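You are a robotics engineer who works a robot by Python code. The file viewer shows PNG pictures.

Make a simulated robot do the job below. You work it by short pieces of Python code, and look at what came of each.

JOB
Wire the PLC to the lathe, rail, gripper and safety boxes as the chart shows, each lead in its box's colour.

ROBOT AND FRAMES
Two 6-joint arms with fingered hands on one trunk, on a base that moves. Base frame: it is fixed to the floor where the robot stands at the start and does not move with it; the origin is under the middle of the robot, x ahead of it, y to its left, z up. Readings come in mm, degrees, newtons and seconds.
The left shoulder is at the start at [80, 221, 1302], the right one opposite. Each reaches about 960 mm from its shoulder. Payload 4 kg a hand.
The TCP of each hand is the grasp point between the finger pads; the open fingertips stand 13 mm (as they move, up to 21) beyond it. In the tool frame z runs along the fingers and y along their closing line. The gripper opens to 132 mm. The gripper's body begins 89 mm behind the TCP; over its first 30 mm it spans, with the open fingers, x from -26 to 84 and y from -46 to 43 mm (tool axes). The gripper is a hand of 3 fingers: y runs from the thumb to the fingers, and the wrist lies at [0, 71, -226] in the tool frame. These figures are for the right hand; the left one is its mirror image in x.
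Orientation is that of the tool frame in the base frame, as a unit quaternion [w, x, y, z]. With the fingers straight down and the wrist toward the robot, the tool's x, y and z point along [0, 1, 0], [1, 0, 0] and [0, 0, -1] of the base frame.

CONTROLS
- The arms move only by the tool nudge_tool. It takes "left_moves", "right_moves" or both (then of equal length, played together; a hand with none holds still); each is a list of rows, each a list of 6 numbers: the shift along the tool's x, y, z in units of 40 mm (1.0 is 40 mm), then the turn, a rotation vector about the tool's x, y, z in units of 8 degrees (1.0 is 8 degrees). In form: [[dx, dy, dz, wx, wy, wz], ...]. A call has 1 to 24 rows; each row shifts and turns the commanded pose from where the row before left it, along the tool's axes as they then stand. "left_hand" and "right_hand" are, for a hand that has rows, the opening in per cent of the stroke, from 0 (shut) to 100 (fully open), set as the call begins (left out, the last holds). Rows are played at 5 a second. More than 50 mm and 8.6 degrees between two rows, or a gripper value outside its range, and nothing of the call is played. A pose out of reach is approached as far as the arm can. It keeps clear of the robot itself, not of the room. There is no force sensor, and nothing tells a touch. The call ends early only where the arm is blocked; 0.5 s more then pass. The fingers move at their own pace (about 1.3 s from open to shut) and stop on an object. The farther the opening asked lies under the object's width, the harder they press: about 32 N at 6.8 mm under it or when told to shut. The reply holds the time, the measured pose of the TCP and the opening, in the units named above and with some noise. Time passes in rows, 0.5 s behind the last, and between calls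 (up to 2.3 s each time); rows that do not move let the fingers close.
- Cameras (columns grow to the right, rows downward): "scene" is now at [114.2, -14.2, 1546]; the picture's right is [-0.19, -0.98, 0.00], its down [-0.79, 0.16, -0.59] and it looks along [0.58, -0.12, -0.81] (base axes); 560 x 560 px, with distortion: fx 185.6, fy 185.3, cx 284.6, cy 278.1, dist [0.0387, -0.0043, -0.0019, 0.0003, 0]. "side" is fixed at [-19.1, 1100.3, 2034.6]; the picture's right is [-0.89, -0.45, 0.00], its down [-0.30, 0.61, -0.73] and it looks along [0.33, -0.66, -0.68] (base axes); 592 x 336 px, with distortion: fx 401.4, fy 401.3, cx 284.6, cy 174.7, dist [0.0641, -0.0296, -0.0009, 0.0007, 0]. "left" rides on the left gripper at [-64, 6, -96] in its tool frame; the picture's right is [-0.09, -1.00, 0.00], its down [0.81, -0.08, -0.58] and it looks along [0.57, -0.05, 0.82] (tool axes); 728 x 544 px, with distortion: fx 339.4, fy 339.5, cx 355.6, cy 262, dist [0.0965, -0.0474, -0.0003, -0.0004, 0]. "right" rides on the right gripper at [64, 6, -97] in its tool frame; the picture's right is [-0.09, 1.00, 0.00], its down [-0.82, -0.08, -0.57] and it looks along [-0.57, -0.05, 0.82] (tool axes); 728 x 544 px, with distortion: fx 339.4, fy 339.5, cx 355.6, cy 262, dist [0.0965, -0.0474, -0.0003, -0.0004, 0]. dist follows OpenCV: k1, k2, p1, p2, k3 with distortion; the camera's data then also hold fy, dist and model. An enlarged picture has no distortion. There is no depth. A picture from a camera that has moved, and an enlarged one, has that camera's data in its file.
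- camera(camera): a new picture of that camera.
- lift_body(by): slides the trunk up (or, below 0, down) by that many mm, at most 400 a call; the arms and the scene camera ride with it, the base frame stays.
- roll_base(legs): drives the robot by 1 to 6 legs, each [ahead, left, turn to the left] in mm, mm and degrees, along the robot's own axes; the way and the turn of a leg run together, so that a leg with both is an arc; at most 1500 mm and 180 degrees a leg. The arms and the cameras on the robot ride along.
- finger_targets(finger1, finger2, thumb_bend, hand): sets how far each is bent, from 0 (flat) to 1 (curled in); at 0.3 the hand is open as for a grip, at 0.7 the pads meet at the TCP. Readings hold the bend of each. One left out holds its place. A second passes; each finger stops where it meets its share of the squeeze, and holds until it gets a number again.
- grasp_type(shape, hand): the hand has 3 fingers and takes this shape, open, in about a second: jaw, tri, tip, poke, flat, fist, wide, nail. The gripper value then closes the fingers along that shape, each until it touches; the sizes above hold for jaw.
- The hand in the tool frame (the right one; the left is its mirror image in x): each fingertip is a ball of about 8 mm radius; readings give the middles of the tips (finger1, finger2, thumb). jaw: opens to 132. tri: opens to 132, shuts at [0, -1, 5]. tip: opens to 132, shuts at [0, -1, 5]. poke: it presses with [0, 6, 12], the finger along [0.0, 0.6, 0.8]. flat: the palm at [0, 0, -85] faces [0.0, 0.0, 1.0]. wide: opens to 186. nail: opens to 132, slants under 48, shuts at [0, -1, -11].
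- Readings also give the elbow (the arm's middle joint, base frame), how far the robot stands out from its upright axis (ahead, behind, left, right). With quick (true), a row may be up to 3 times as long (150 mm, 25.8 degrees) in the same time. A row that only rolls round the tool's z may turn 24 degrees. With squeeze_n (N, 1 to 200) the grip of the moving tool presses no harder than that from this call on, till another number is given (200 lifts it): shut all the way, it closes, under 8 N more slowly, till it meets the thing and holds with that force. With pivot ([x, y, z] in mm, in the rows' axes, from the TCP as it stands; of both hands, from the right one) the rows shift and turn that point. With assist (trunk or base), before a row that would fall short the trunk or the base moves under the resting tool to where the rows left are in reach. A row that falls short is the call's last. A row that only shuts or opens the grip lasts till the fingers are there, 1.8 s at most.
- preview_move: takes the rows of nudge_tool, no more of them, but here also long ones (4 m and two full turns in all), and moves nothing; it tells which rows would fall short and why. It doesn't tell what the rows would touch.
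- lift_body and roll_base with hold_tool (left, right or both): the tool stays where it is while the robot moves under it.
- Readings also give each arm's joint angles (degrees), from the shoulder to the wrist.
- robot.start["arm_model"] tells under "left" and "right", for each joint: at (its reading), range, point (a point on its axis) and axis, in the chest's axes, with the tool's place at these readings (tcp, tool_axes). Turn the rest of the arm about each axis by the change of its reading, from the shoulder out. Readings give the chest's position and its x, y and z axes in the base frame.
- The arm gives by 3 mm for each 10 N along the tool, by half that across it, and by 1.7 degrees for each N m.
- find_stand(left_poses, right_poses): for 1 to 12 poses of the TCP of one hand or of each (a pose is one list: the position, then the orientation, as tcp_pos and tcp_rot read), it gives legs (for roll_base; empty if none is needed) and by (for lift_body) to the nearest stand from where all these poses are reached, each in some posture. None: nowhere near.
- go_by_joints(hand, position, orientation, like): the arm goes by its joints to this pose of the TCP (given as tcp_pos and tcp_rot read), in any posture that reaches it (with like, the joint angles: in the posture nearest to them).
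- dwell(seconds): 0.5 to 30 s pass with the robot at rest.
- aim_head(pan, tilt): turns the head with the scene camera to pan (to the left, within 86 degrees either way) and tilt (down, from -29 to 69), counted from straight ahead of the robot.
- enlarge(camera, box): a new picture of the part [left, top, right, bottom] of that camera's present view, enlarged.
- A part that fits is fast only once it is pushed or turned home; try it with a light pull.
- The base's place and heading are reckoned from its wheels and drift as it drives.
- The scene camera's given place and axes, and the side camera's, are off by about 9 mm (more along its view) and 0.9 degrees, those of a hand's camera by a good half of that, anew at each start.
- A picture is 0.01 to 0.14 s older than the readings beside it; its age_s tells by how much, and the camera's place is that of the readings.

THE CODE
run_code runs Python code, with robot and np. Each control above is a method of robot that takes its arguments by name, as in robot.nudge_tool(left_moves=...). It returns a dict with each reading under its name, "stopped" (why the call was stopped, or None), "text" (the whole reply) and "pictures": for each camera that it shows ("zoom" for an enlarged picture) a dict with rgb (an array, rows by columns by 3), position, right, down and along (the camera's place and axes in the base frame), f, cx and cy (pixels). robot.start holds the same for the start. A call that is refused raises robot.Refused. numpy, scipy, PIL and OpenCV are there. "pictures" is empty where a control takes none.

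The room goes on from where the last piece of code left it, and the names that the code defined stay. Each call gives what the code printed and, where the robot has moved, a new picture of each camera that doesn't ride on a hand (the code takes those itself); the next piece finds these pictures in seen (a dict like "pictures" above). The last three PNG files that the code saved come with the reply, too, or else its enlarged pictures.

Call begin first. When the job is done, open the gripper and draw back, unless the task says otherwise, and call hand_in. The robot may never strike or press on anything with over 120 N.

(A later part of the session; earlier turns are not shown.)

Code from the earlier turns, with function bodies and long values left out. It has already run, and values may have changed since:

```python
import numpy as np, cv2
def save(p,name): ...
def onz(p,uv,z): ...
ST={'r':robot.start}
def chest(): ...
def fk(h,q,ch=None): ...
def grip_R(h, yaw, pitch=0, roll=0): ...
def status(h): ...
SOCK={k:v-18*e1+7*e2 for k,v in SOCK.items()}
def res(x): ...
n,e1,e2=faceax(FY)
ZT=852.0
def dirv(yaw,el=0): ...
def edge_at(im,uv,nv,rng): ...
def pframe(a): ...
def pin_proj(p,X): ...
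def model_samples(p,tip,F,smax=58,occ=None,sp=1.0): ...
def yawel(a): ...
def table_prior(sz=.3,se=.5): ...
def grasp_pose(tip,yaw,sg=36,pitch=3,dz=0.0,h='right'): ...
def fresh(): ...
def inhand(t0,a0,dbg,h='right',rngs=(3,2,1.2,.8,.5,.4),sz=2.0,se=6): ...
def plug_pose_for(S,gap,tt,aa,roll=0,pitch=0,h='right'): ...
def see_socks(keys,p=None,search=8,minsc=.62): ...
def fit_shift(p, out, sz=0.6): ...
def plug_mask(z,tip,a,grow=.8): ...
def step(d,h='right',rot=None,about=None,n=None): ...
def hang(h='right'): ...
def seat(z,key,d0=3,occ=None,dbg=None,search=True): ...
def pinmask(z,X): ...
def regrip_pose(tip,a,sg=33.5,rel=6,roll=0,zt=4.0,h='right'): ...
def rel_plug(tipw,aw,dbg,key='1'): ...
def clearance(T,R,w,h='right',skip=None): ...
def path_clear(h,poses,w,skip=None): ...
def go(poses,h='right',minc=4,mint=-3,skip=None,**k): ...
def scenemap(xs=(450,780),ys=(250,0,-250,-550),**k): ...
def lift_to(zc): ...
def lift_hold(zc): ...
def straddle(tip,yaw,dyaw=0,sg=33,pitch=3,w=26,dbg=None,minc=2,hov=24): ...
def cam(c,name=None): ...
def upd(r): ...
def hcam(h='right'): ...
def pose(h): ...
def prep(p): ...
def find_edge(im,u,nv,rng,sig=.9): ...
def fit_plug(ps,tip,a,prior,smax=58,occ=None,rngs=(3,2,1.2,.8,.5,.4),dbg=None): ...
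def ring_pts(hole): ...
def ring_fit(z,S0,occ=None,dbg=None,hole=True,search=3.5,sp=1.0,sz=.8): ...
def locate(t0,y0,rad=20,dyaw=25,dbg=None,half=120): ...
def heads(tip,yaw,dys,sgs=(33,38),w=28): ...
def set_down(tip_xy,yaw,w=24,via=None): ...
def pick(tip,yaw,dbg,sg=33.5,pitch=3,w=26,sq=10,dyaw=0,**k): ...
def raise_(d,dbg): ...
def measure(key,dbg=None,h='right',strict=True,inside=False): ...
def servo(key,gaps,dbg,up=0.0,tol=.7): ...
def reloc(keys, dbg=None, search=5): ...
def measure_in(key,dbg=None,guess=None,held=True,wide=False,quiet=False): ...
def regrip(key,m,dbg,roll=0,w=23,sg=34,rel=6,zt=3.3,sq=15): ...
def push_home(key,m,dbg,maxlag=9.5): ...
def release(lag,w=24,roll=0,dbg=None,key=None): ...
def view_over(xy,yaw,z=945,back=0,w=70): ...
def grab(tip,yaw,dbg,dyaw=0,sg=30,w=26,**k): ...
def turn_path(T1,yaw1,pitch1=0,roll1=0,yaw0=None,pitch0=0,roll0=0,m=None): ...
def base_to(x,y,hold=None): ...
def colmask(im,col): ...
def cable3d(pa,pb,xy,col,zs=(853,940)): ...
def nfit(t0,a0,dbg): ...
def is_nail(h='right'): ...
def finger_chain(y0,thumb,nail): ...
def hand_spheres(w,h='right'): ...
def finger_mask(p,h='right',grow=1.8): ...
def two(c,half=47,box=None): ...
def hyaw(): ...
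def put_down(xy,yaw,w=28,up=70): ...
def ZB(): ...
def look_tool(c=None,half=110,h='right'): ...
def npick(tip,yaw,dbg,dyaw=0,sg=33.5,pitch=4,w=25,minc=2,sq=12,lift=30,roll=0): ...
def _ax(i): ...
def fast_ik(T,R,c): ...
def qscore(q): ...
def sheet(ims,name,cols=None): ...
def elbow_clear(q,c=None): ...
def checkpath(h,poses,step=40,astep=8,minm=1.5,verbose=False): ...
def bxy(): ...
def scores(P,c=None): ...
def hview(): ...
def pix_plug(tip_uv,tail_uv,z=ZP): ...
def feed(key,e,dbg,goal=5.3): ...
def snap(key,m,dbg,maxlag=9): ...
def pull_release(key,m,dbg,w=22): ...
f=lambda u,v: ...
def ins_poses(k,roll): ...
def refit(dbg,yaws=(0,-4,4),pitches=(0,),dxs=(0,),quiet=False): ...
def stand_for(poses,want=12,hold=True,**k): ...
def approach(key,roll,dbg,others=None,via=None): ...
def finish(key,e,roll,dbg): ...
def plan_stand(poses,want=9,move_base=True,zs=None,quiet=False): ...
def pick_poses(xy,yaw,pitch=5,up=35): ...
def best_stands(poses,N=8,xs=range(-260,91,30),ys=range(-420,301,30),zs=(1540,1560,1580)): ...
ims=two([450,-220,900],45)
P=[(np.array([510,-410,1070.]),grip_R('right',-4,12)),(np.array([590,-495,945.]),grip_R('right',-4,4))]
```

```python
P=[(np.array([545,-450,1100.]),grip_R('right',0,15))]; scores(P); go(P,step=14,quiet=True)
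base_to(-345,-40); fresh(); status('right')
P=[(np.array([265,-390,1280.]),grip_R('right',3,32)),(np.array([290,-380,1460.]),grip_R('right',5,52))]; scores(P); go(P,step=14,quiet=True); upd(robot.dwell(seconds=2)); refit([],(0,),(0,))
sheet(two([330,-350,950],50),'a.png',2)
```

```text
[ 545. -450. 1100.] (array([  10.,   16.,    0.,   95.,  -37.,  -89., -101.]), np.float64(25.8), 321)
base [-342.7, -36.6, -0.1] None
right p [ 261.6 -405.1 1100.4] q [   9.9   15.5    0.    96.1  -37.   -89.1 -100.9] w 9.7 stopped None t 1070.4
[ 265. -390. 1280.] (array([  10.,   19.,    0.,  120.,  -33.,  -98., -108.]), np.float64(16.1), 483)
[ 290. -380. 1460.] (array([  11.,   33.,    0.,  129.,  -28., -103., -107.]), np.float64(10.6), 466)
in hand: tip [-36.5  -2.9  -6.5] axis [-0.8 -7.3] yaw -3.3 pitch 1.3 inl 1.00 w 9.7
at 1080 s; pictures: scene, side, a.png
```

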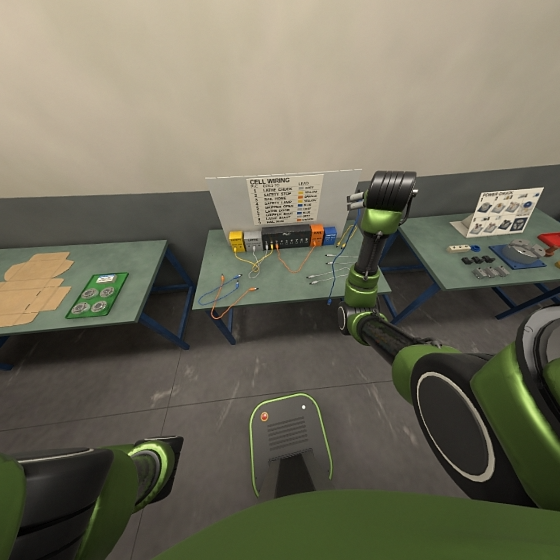

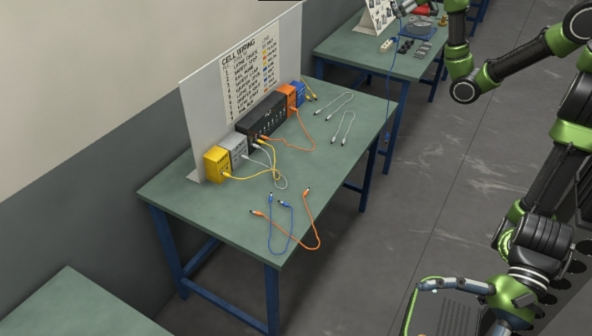

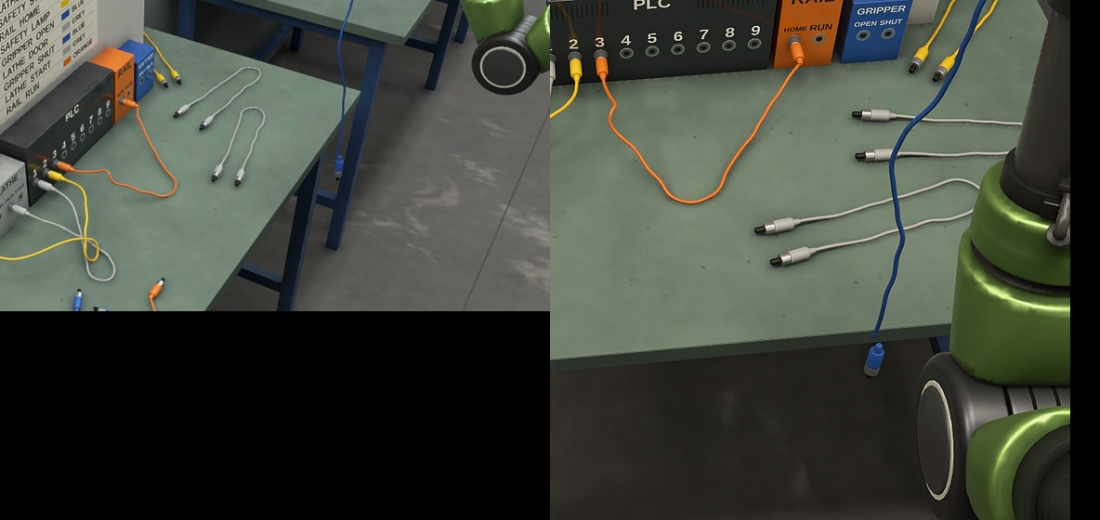

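```python
base_to(-30,170); upd(robot.dwell(seconds=1.5)); status('right')
P=[(np.array([620,-150,1420.]),grip_R('right',5,47)),(np.array([620,-215,1370.]),grip_R('right',0,42)),(np.array([615,-280,1290.]),grip_R('right',-4,34))]; scores(P); go(P,step=14,quiet=True); fresh()
sheet(two([520,-200,900],45),'a.png',2)
```

```text
base [-32.4, 175.0, 0.3] None
right p [ 608.4 -168.5 1461.2] q [  11.    33.1    0.   129.5  -28.  -103.2 -107.8] w 9.7 stopped None t 1087.5
[ 620. -150. 1420.] (array([   7.,   31.,    0.,  125.,  -32., -101., -106.]), np.float64(13.4), 343)
[ 620. -215. 1370.] (array([  13.,   29.,    0.,  119.,  -31.,  -98., -106.]), np.float64(16.9), 337)
[ 615. -280. 1290.] (array([  19.,   26.,    0.,  109.,  -31.,  -92., -106.]), np.float64(22.6), 331)
at 1093 s; pictures: scene, side, a.png
```

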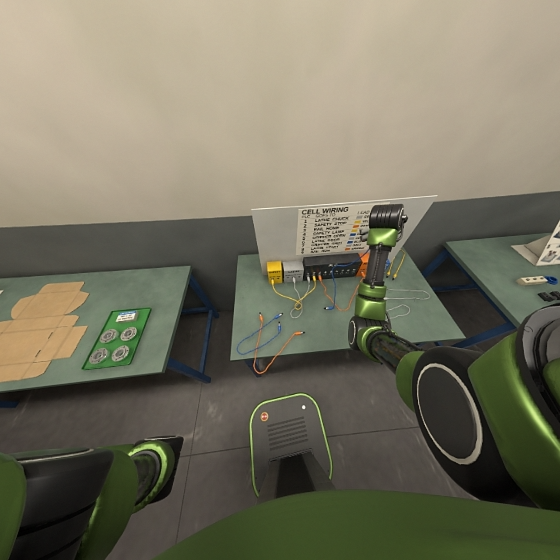

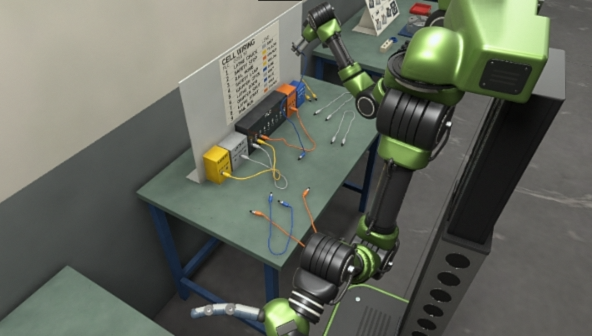

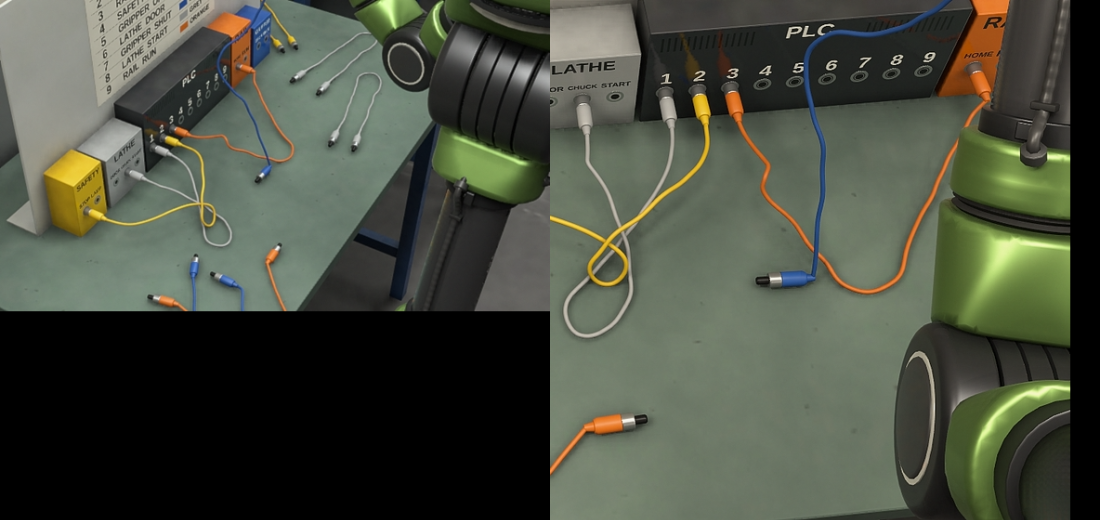

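```python
base_to(-30,20); fresh()
P=[(np.array([580,-480,1150.]),grip_R('right',-4,20)),(np.array([570,-540,1020.]),grip_R('right',-4,8))]; scores(P); go(P,step=14,quiet=True); fresh()
sheet(two([540,-300,900],50),'a.png',2)
```

```text
base [-23.1, 20.5, 0.5] None
[ 580. -480. 1150.] (array([  24.,   22.,    0.,   94.,  -31.,  -84., -109.]), np.float64(30.8), 320)
[ 570. -540. 1020.] (array([  28.,   29.,    0.,   63.,  -35.,  -70., -106.]), np.float64(20.3), 338)
at 1101 s; pictures: scene, side, a.png
```

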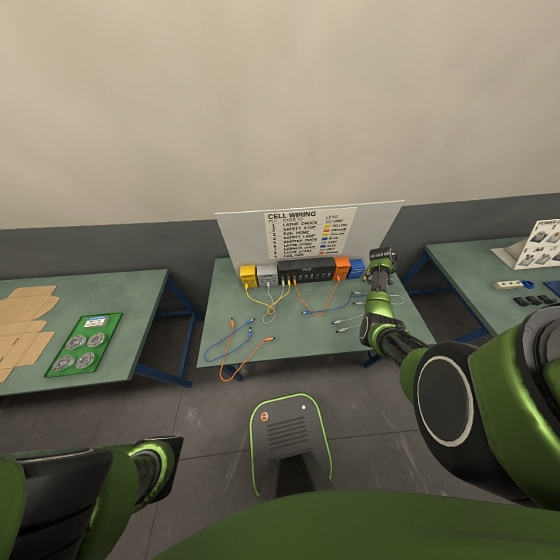

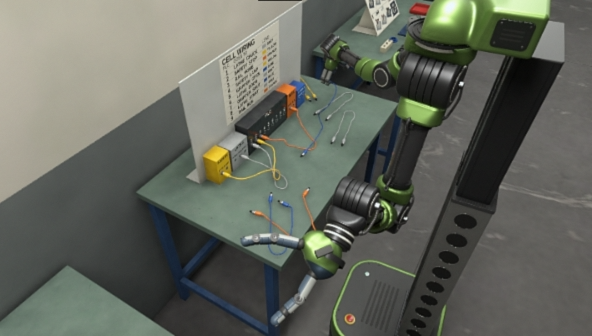

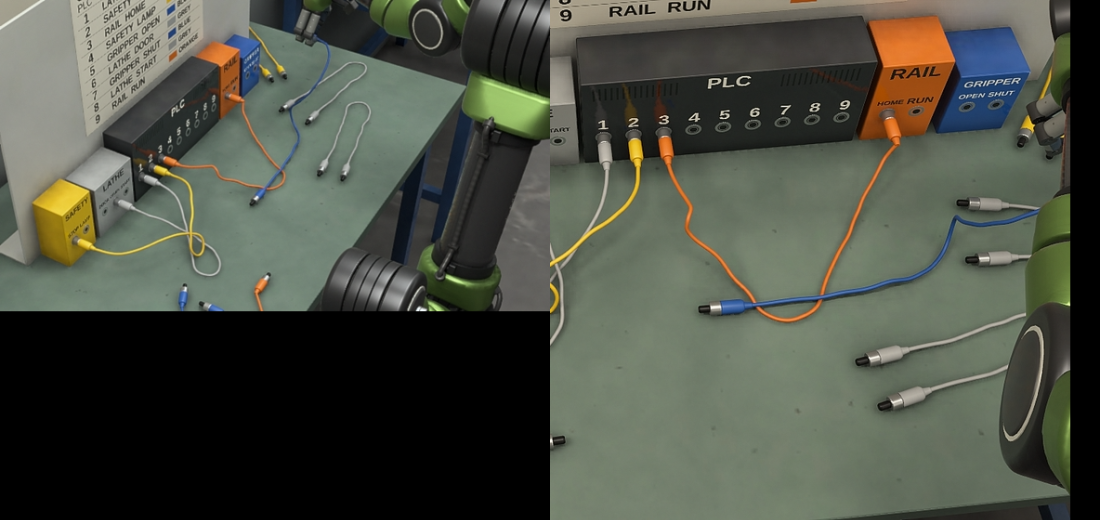

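```python
go((np.array([590,-520,945.]),grip_R('right',-4,3)),step=14,quiet=True)
stand_for(ins_poses('OPEN',0),want=12)
dbg=[]
try: e=approach('OPEN',0,dbg)
finally: sheet(dbg[:1]+dbg[-3:],'a.png',2)
```

```text
stand [  90.   -30.  1540.    12.3]
base [64.9, -30.3, -0.2] None
in hand: tip [-36.4  -3.6  -5.9] axis [-0.9 -7.2] yaw -4.2 pitch 2.1 inl 0.92 w 9.6
coarse OPEN 0.64 [0. 3.]
coarse SHUT 0.62 [1.1 3.3]
shift [-5.2 -0.3  0. ]
reloc OPEN [ 0.6  0.5 -0.5] 120 129
reloc SHUT [ 0.2  0.5 -0.5] 119 129
in hand: tip [-36.5  -3.6  -5.7] axis [-0.9 -7.1] yaw -4.2 pitch 2.3 inl 0.92 w 9.6
OPEN gap 19.1 right -1.8 up -0.0 | yaw 0.0 el -0.2 | tip [-36.6  -3.7  -5.4] cz -7.0 inl 0.88 ring 121/129 jump 2.4 w 9.6
OPEN gap 9.2 right -0.1 up -0.3 | yaw -0.1 el -0.1 | tip [-36.6  -3.7  -5.4] cz -6.8 inl 0.92 ring 96/104 jump 1.4 w 9.6
OPEN gap 1.9 right 0.6 up 0.7 | yaw -0.1 el 0.6 | tip [-36.7  -3.7  -5.5] cz -6.6 inl 0.94 ring 78/86 jump 0.3 w 9.6
OPEN gap 1.6 right -0.1 up -0.3 | yaw -0.2 el 0.7 | tip [-36.8  -3.7  -5.5] cz -6.4 inl 0.98 ring 73/82 jump 0.4 w 9.6
at 1116 s; pictures: scene, side, a.png
```

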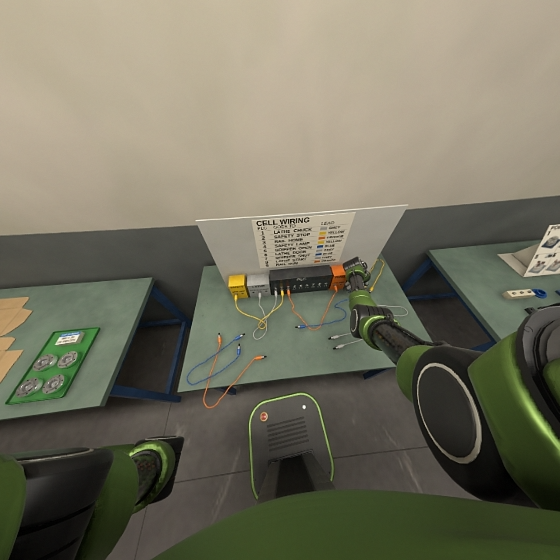

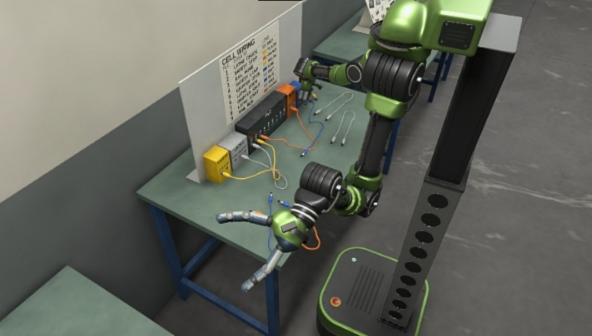

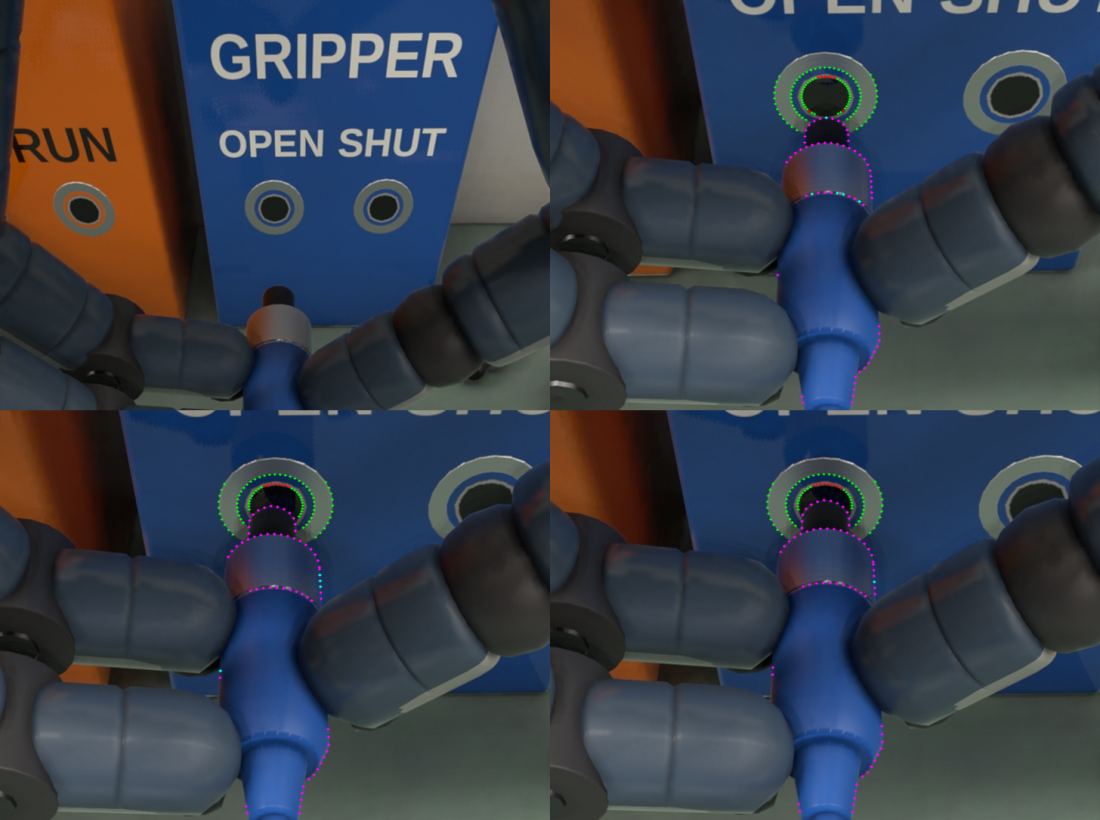

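```python
dbg=[]
try:
    m=finish('OPEN',e,0,dbg)
finally: sheet(dbg[-6:],'a.png',3)
```

```text
OPEN depth 2.6 yaw 0.8 el 0.9 | tip [-37.6  -3.2  -4.7] cy -0.9 cz -5.5 inl 0.91 ring 41 | tcp-face 34.9 w 9.8 roll 0.1 pitch 2.2 yaw 4.2
   cmd 4.1 lag 1.4 slip -0.8 rot 0.9
OPEN depth 4.1 yaw 0.3 el 0.9 | tip [-36.5  -3.4  -6.1] cy -0.9 cz -6.9 inl 1.00 ring 36 | tcp-face 32.4 w 9.6 roll 0.2 pitch 2.1 yaw 4.3
   cmd 7.1 lag 1.6 slip 0.3 rot 0.5
OPEN depth 6.1 yaw 0.6 el 0.8 | tip [-36.8  -3.3  -5.3] cy -1.0 cz -6.2 inl 0.98 ring 19 | tcp-face 30.7 w 9.4 roll 0.2 pitch 2.2 yaw 4.2
   cmd 9.1 lag 1.2 slip -0.0 rot 0.8
right w 21.5 bend [0.69, 0.69, 0.48] tips [[11.8, 19.3, -9.8], [-12.4, 19.6, -10.9], [0.1, -20.2, -12.5]]
OPEN depth 5.1 yaw 0.2 el -0.6 | tip [-34.5  -3.4  -4.9] cy -1.0 cz -6.5 inl 0.90 ring 23 | tcp-face 29.3 w 21.5 roll 0.1 pitch 2.2 yaw 4.2
OPEN depth 4.9 yaw 0.0 el -0.6 | tip [-35.2  -1.1  -7.6] cy -0.9 cz -11.6 inl 0.94 ring 19 | tcp-face 29.4 w 21.5 roll -0.0 pitch 5.9 yaw 0.3
right w 10.8 bend [0.72, 0.73, 0.54] tips [[12.3, 12.7, -10.8], [-12.1, 12.9, -10.9], [-0.2, -12.1, -14.5]]
OPEN depth 7.0 yaw -3.5 el 0.5 | tip [-37.5  -1.8  -7.5] cy 0.7 cz -11.0 inl 0.91 ring 21 | tcp-face 29.6 w 10.8 roll -0.0 pitch 5.9 yaw 0.3
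OPEN depth 7.0 yaw -0.1 el 0.8 | tip [-37.8  -1.5  -7.6] cy 0.7 cz -10.8 inl 1.00 ring 20 | tcp-face 29.8 w 10.7 roll 0.3 pitch 5.6 yaw 3.3
OPEN depth 7.2 yaw 0.0 el 0.7 | tip [-37.7  -1.5  -7.4] cy 0.7 cz -10.6 inl 1.00 ring 16 | tcp-face 29.7 w 10.6 roll 0.3 pitch 5.5 yaw 3.4
   cmd 2.5 lag 2.3 slip 0.0
OPEN depth 7.8 yaw 0.5 el 0.2 | tip [-37.3  -1.3  -7.4] cy 0.6 cz -10.9 inl 0.96 ring 14 | tcp-face 28.6 w 10.3 roll 0.3 pitch 5.5 yaw 3.4
   cmd 5.0 lag 3.3 slip 0.5
OPEN depth 8.0 yaw 0.2 el 0.3 | tip [-36.4  -1.4  -8.5] cy 0.6 cz -11.8 inl 1.00 ring 15 | tcp-face 27.4 w 10.4 roll 0.2 pitch 5.5 yaw 3.3
   cmd 7.5 lag 5.3 slip 1.4
OPEN depth 12.2 yaw 0.2 el 0.6 | tip [-36.   -1.5  -9.2] cy 0.6 cz -12.4 inl 0.94 ring 10 | tcp-face 22.7 w 10.3 roll 0.3 pitch 5.6 yaw 3.4
   cmd 10.0 lag 3.2 slip 1.8
OPEN depth 11.5 yaw 0.4 el -0.2 | tip [-35.5  -1.3  -9.1] cy 0.5 cz -12.6 inl 0.94 ring -9 | tcp-face 23.0 w 9.6 roll 0.3 pitch 5.5 yaw 3.4
   cmd 11.5 lag 4.5 slip 2.3
at 1129 s; pictures: scene, side, a.png
```

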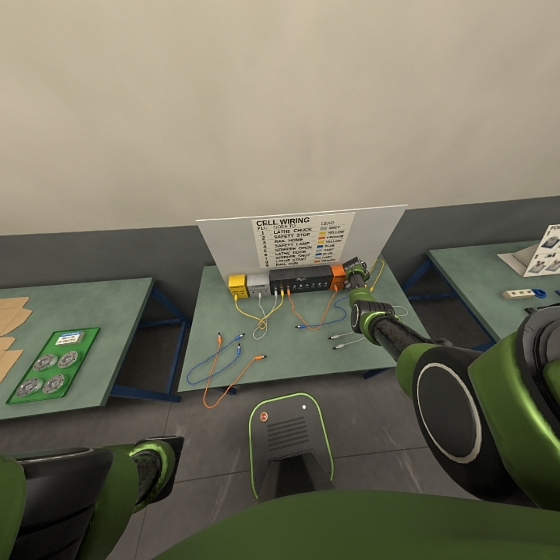

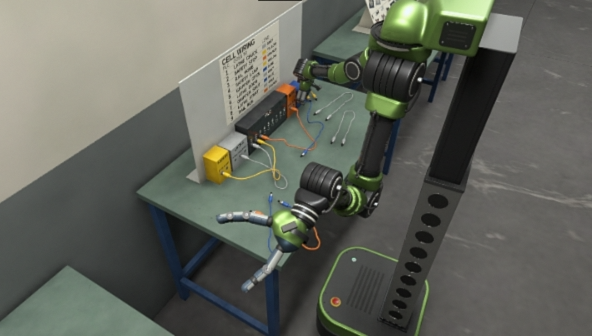

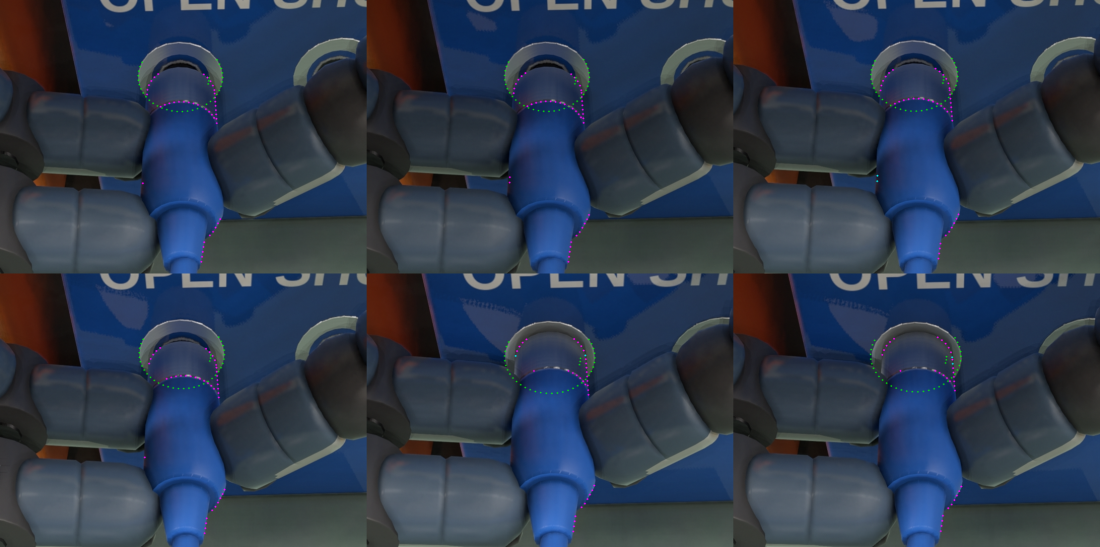

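```python
dbg=[]
try: pull_release('OPEN',m,dbg)
finally: sheet(dbg,'a.png',2)
T,R=pose('right'); go([(T-n*50+[0,-20,25],R)],quiet=True); fresh(); save(hview(),'b.png')
def bpick_poses(xy,yaw,pitch=0,up=35):
    R=grip_R('right',yaw+180,pitch); T=np.array([xy[0],xy[1],849.])-dirv(yaw)*33; return [(T,R),(T+[0,0,up],R)]
PP=bpick_poses((648,-620),137); print(clearance(*PP[0],25)); plan_stand(PP,want=10); scores(PP)
PF=pick_poses((648,-620),137,up=30); print(clearance(*PF[0],25),best_stands(PF,5,zs=(1460,1500,1540,1580)))
```

```text
OPEN depth 12.6 yaw 0.2 el 1.2 | tip [-37.8  -1.9  -7.1] cy 0.3 cz -9.9 inl 0.86 ring 10 | tcp-face 24.4 w 8.9 roll 0.2 pitch 5.5 yaw 3.4
   pull: hand back 1.7 of 6.5
OPEN depth 13.5 yaw 0.1 el 3.9 | tip [-38.8  -2.   -7.5] cy 0.3 cz -8.5 inl 0.85 ring -9 | tcp-face 24.5 w 8.8 roll 0.2 pitch 5.4 yaw 3.4
right w 22.2 bend [0.69, 0.69, 0.48] tips [[12.4, 19.1, -10.7], [-12.0, 18.7, -11.2], [0.9, -20.1, -11.9]]
{'box': 2.4379135816968756, 'board': -11.61268300845267, 'table': 0.0, 'plug': 52.0305037818351}
stand [  90.  -120.  1420.    10.2]
[ 672. -643.  849.] None
[ 672. -643.  884.] None
{'box': 16.133149900934313, 'board': 43.23319179500833, 'table': -1.0877272339627098, 'plug': 66.83239091652094} [(np.float64(23.5), 70, -420, 1460), (np.float64(22.9), 70, -390, 1460), (np.float64(22.1), 70, -360, 1460), (np.float64(21.1), 70, -330, 1460), (np.float64(19.8), 70, -300, 1460)]
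at 1136 s; pictures: scene, side, a.png, b.png
```

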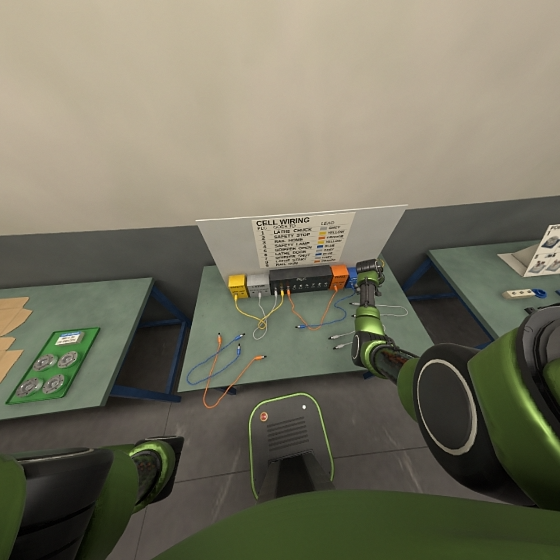

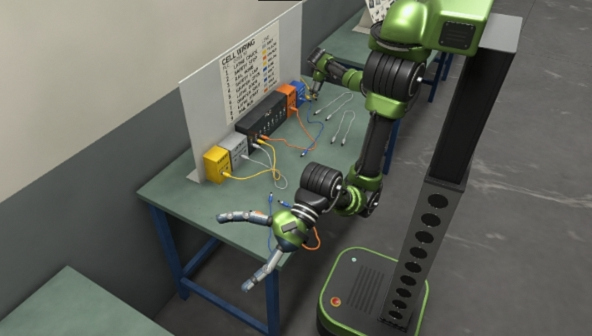

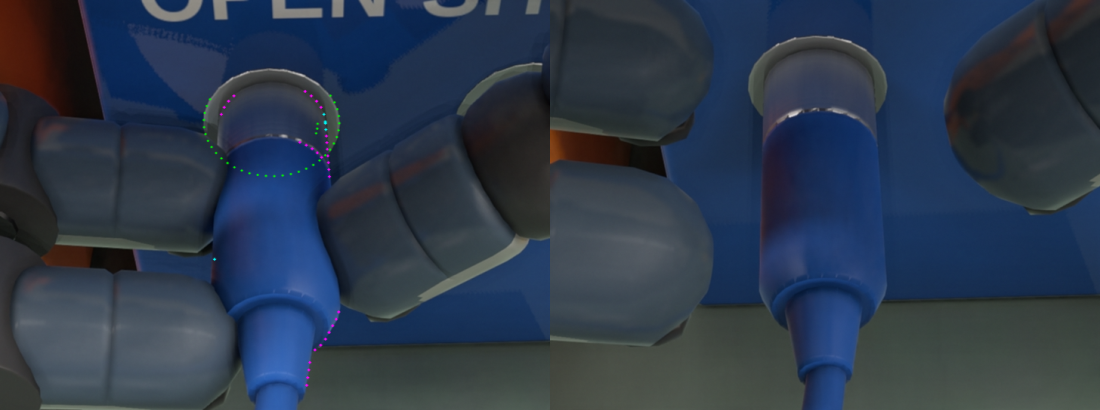

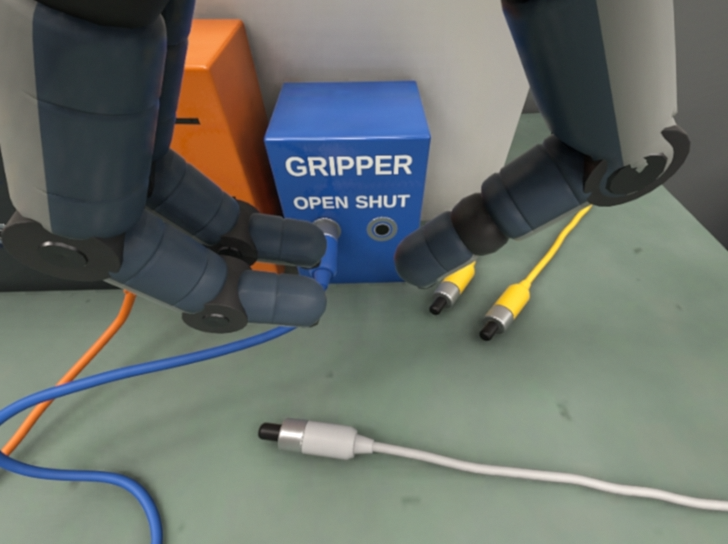

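```python
src='''
def joint_path(T1,R1,keep=True,m=None):
    # turn the hand along a straight line in joint space; with keep, the TCP stays on a straight line too
    c=chest()[0]; T0,R0=pose('right'); q0=fast_ik(T0,R0,c); q1=fast_ik(np.array(T1,float),R1,c)
    m=m or int(np.abs(q1-q0).max()/12)+2; P=[]
    for t in np.linspace(0,1,m+1)[1:]:
        T,R,_=fk('right',q0+(q1-q0)*t,(c,np.eye(3))); P.append((T0+(np.array(T1,float)-T0)*t if keep else T,R))
    P[-1]=(np.array(T1,float),R1)
    return P
def minscore(P,c=None):
    c=chest()[0] if c is None else np.array(c,float); return round(min(qscore(fast_ik(np.array(T,float),R,c)) for T,R in P),1)
'''
open('lib29.py','w').write(src); exec(src)
go((np.array([580,-330,1060.]),grip_R('right',0,12)),quiet=True)
base_to(60,-350); lift_to(1480); fresh(); status('right')
P=joint_path([600,-640,990],grip_R('right',137,5),keep=False)
print(minscore(P),path_clear('right',P,25)); print(np.array([p[0] for p in P]).round())
P2=joint_path([600,-640,990],grip_R('right',137,5),keep=True); print(minscore(P2))
```

```text
base [56.4, -352.3, -0.2] None
right p [ 578.  -650.1  999.2] q [  0.9   4.3   0.  110.3 -40.6 -99.4 -98.7] w 22.2 stopped None t 1142.9
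16.1 {'box': 85.3, 'board': 57.8, 'table': 134.2, 'plug': 135.9}
[[ 599. -643. 1000.]
 [ 619. -638. 1003.]
 [ 638. -637. 1007.]
 [ 654. -638. 1013.]
 [ 668. -643. 1019.]
 [ 679. -649. 1025.]
 [ 687. -658. 1030.]
 [ 692. -668. 1032.]
 [ 694. -679. 1033.]
 [ 693. -689. 1032.]
 [ 689. -698. 1028.]
 [ 683. -705. 1023.]
 [ 675. -708. 1016.]
 [ 665. -709. 1008.]
 [ 654. -706. 1001.]
 [ 642. -699.  994.]
 [ 631. -689.  988.]
 [ 619. -675.  985.]
 [ 609. -658.  986.]
 [ 600. -640.  990.]]
16.4
at 1143 s; pictures: scene, side
```

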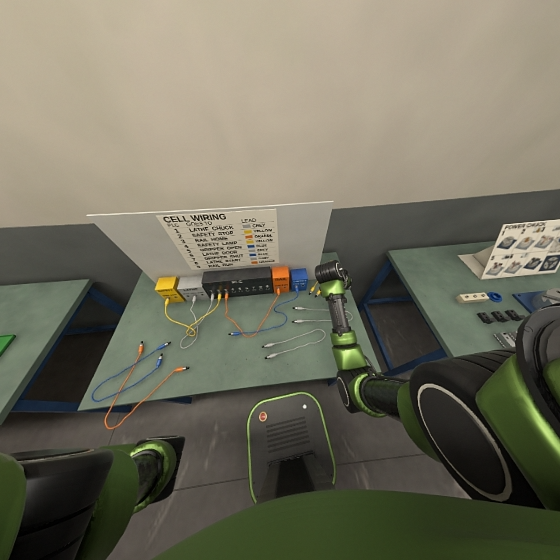

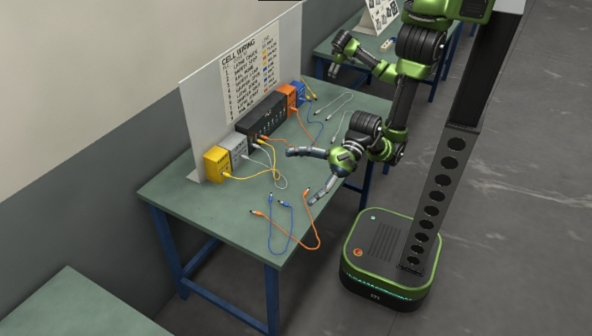

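```python
go(P2,astep=7,quiet=True)
go((np.array([668,-650,905.]),grip_R('right',137,5)),step=15,hand=23/1.32); fresh(); save(hview(),'a.png')
```

```text
right at [ 667.2 -647.   904. ] err [-0.8  3.  -1. ] ang 0.36 q [ 16.  21.   0.  72.  38. -79. 116.] w 23.6
at 1155 s; pictures: scene, side, a.png
```

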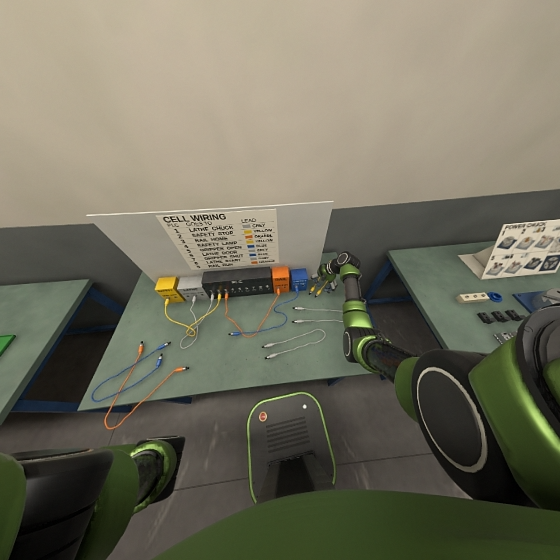

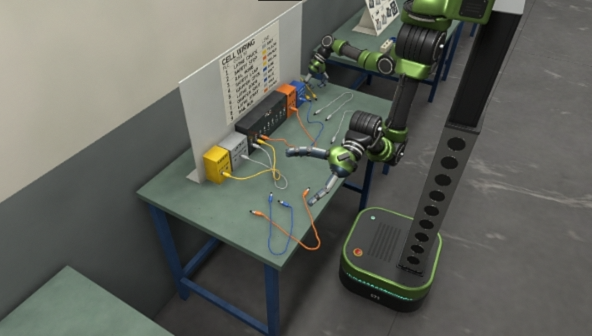

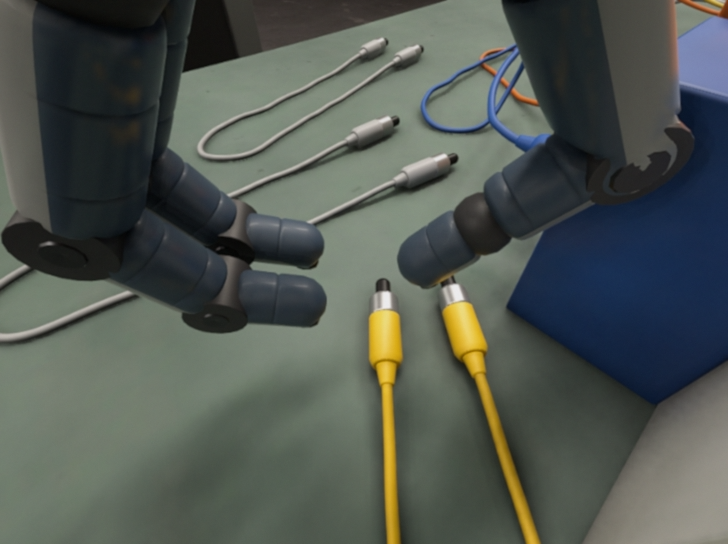

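```python
dbg=[]
t,y=pix_plug((382,279),(388,383)); t,y=locate(t,y,rad=6,dyaw=8,dbg=dbg)
t2,y2=pix_plug((443,270),(478,372)); t2,y2=locate(t2,y2,rad=6,dyaw=8,dbg=dbg)
p=hcam(); C=onz(p,(727-508,543-307),ZT); print('corner',C,'model',SOCK['1']+e1*486)
def plug_clear(T,R,w,tip,yaw):
    S=hand_spheres(w); Cc=T+S[:,:3]@R.T; a=dirv(yaw); out=999
    for s0,s1,r in ((0,12,3.8),(12,46,7.4),(46,58,4.3)):
        s=np.clip((tip-Cc)@a,s0,s1); out=min(out,(np.linalg.norm(tip-s[:,None]*a-Cc,axis=1)-S[:,3]-r).min())
    return round(out,1)
R=grip_R('right',y,4.5); T=t-dirv(y)*34.5; T[2]=848
for w in (20,22,24): print(w,plug_clear(T,R,w,t2,y2),clearance(T,R,w))
sheet(dbg,'a.png')
```

```text
pix [ 646.8 -611.2  859.5] 133 len 57
plug [ 646.8 -611.1  858.4] yaw 132.4 sc 1.60 inl 0.82 gap 52.4
pix [ 667.4 -584.7  859.5] 138 len 59
plug [ 666.4 -583.4  859. ] yaw 137.8 sc 1.57 inl 0.54 gap 35.0
corner [ 703.5 -578.1  852. ] model [ 701.9 -577.   902.1]
20 -3.8 {'box': 13.84742680551102, 'board': 46.173278202487644, 'table': -1.9754184776696775, 'plug': 64.18691535078585}
22 -4.4 {'box': 13.119342566319574, 'board': 45.48779053619383, 'table': -1.9754184776696775, 'plug': 63.565609763860714}
24 -4.9 {'box': 12.391258327128014, 'board': 44.802302869900124, 'table': -1.9754184776696775, 'plug': 62.951760085131134}
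at 1155 s; pictures: a.png
```

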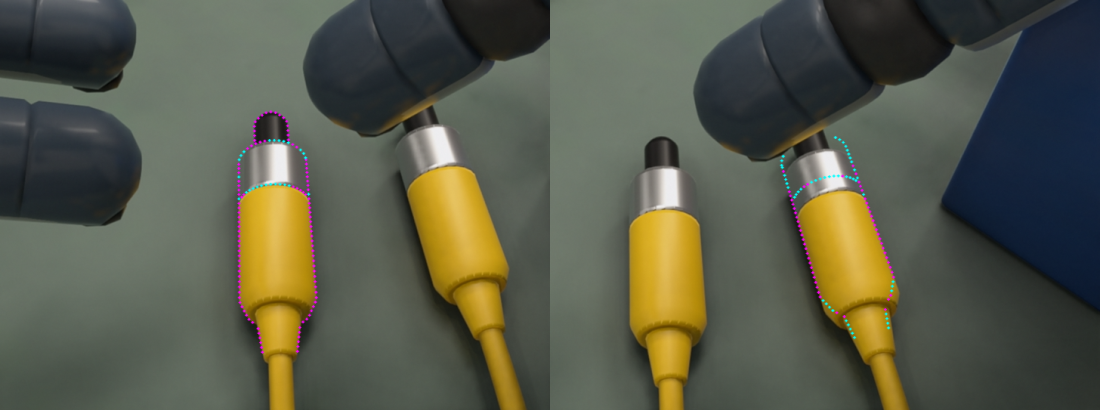

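```python
dbg=[]
try: npick(t,y,dbg,sg=34,pitch=4.5,sq=13,w=22)
finally: sheet(dbg+[hview()],'a.png',2)
```

```text
in hand: tip [-34.6  -0.6  -6.9] axis [-0.2 -9.1] yaw -0.5 pitch 3.7 inl 1.00 w 10.3
at 1163 s; pictures: scene, side, a.png
```

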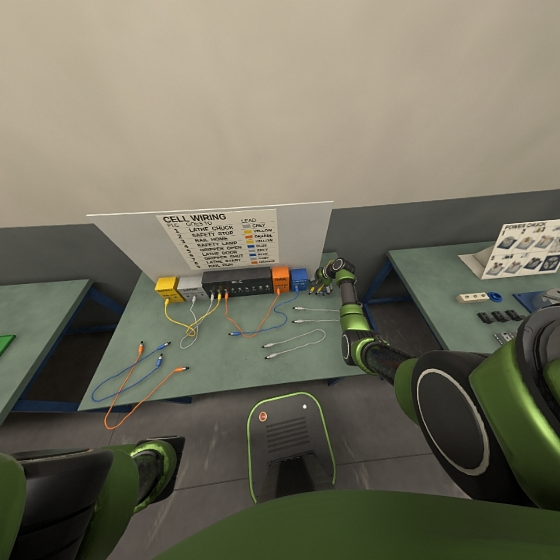

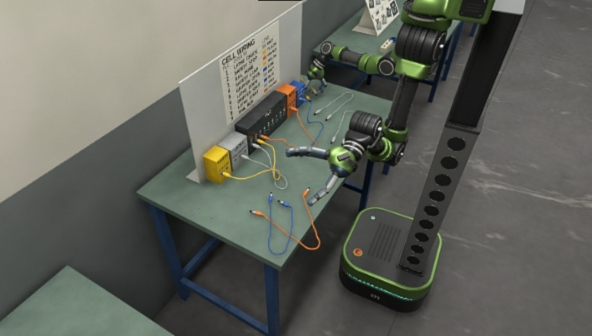

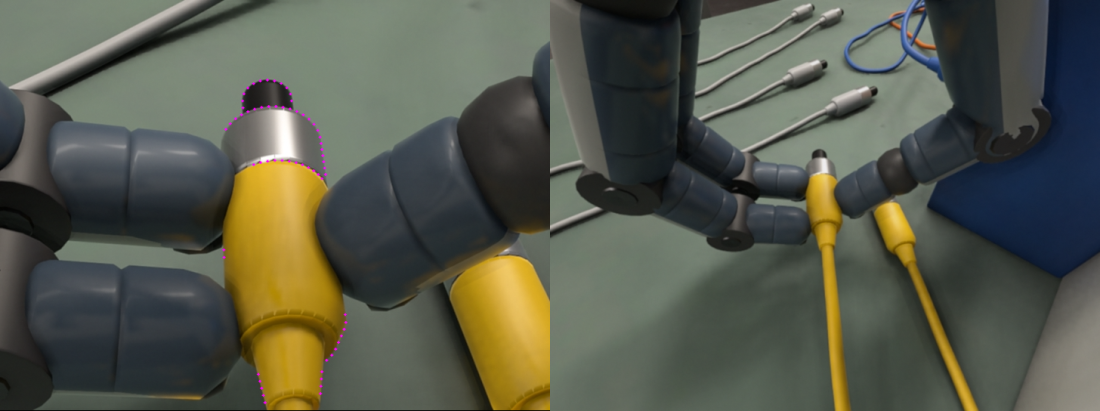

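```python
go([(np.array([655,-650,950.]),grip_R('right',135,5)),(np.array([620,-650,1060.]),grip_R('right',137,8))],step=16,quiet=True)
lift_to(1578); fresh()
P=joint_path([600,-650,1200],grip_R('right',10,28)); print(minscore(P),path_clear('right',P,12)); go(P,astep=8,quiet=True); fresh()
ims=two([650,-650,950],50)
base_to(-60,-350); fresh()
P=[(np.array([600,-640,1340.]),grip_R('right',10,42)),(np.array([600,-630,1462.]),grip_R('right',10,53))]; scores(P); go(P,step=14,quiet=True); upd(robot.dwell(seconds=1)); refit([],(0,),(0,))
sheet(ims+two([600,-620,950],50),'a.png',2)
```

```text
10.3 {'box': 221.0, 'board': 92.6, 'table': 287.9, 'plug': 269.8}
base [-58.3, -351.3, 0.1] None
[ 600. -640. 1340.] (array([   3.,   25.,    0.,  120.,  -31.,  -95., -105.]), np.float64(16.3), 321)
[ 600. -630. 1462.] (array([   3.,   34.,    0.,  126.,  -30., -101., -105.]), np.float64(12.3), 351)
in hand: tip [-34.8  -0.5  -7.1] axis [-0.3 -8.1] yaw -0.2 pitch 1.8 inl 0.99 w 9.5
at 1189 s; pictures: scene, side, a.png
```

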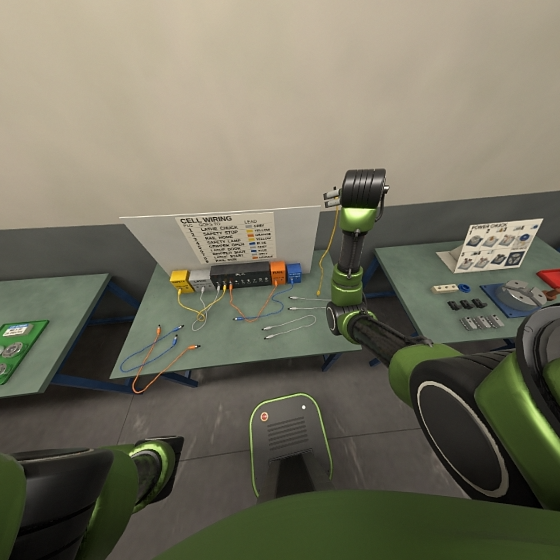

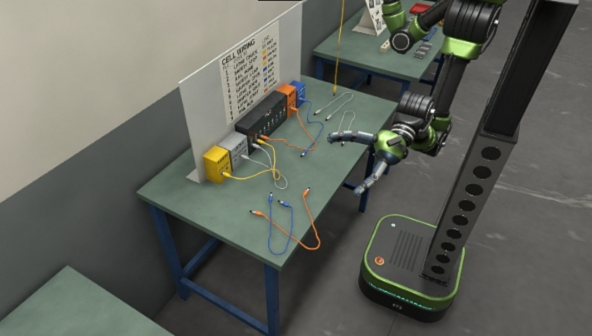

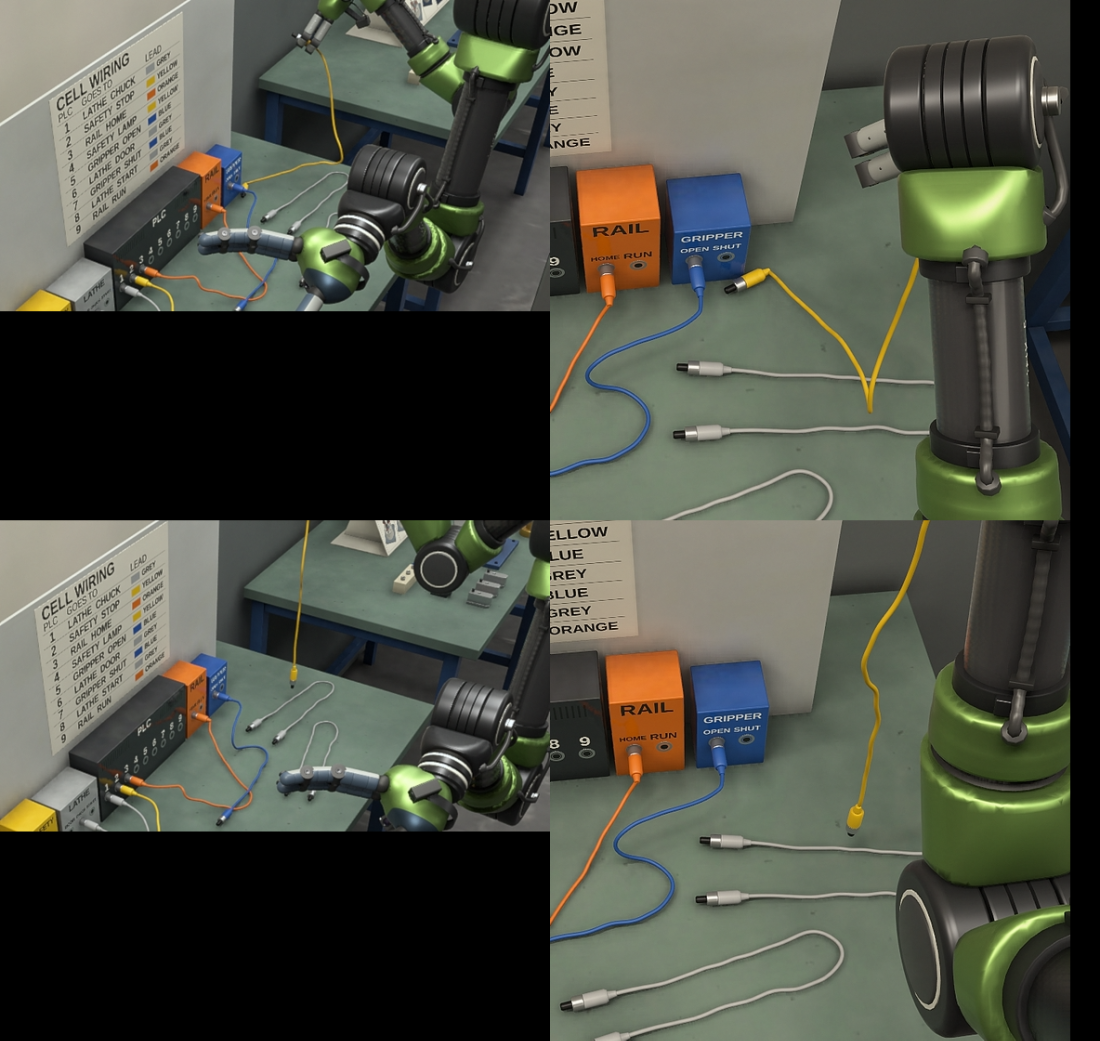

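```python
upd(robot.roll_base(legs=[[-70.,130.,0.],[0.,400.,0.],[60.,110.,0.]])); print(ST['r']['robot x, y, heading']); fresh(); status('right')
P=[(np.array([600,130,1462.]),grip_R('right',22,53)),(np.array([680,235,1460.]),grip_R('right',28,53))]; scores(P); go(P,step=16,quiet=True); upd(robot.dwell(seconds=1.5))
sheet(two([620,180,950],45),'a.png',2)
```

```text
[-62.4, 286.0, -0.0]
right p [ 592.7    8.6 1462.9] q [   3.    34.     0.   127.5  -29.8 -101.4 -105.6] w 9.6 stopped None t 1196.1
[ 600.  130. 1462.] (array([  -9.,   35.,    0.,  125.,  -30., -100., -105.]), np.float64(12.9), 360)
[ 680.  235. 1460.] (array([-17.,  42.,   0., 106., -31., -91., -98.]), np.float64(24.4), 392)
at 1203 s; pictures: scene, side, a.png
```

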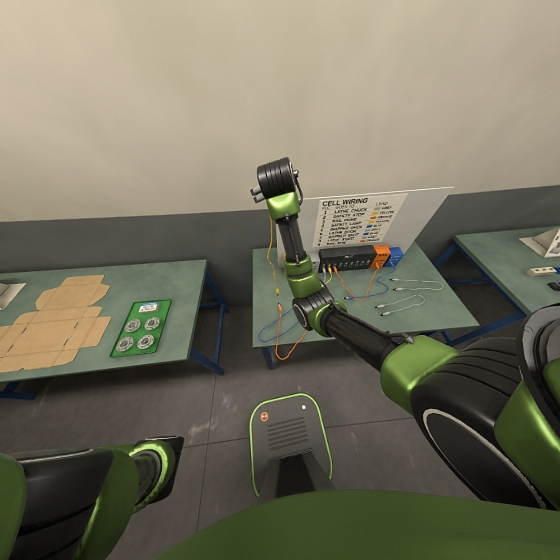

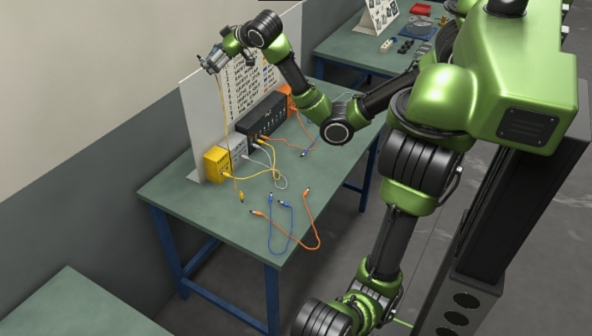

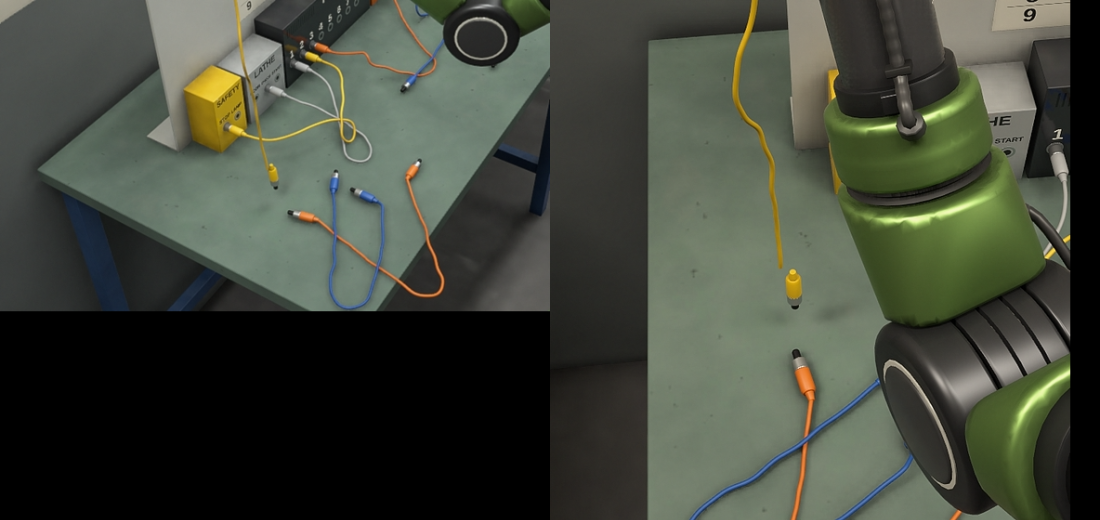

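```python
P=[(np.array([715,265,1432.]),grip_R('right',28,50)),(np.array([690,165,1395.]),grip_R('right',20,46)),(np.array([660,50,1315.]),grip_R('right',10,37)),(np.array([630,-60,1200.]),grip_R('right',0,24))]; scores(P); go(P,step=15,quiet=True); fresh()
sheet(two([620,80,900],45),'a.png',2)
```

```text
[ 715.  265. 1432.] (array([-19.,  45.,   0.,  94., -33., -86., -95.]), np.float64(28.5), 406)
[ 690.  165. 1395.] (array([-12.,  39.,   0., 102., -34., -91., -97.]), np.float64(23.9), 376)
[ 660.   50. 1315.] (array([ -3.,  32.,   0., 103., -36., -93., -99.]), np.float64(21.6), 351)
[ 630.  -60. 1200.] (array([  6.,  28.,   0.,  92., -37., -92., -99.]), np.float64(23.3), 341)
at 1214 s; pictures: scene, side, a.png
```

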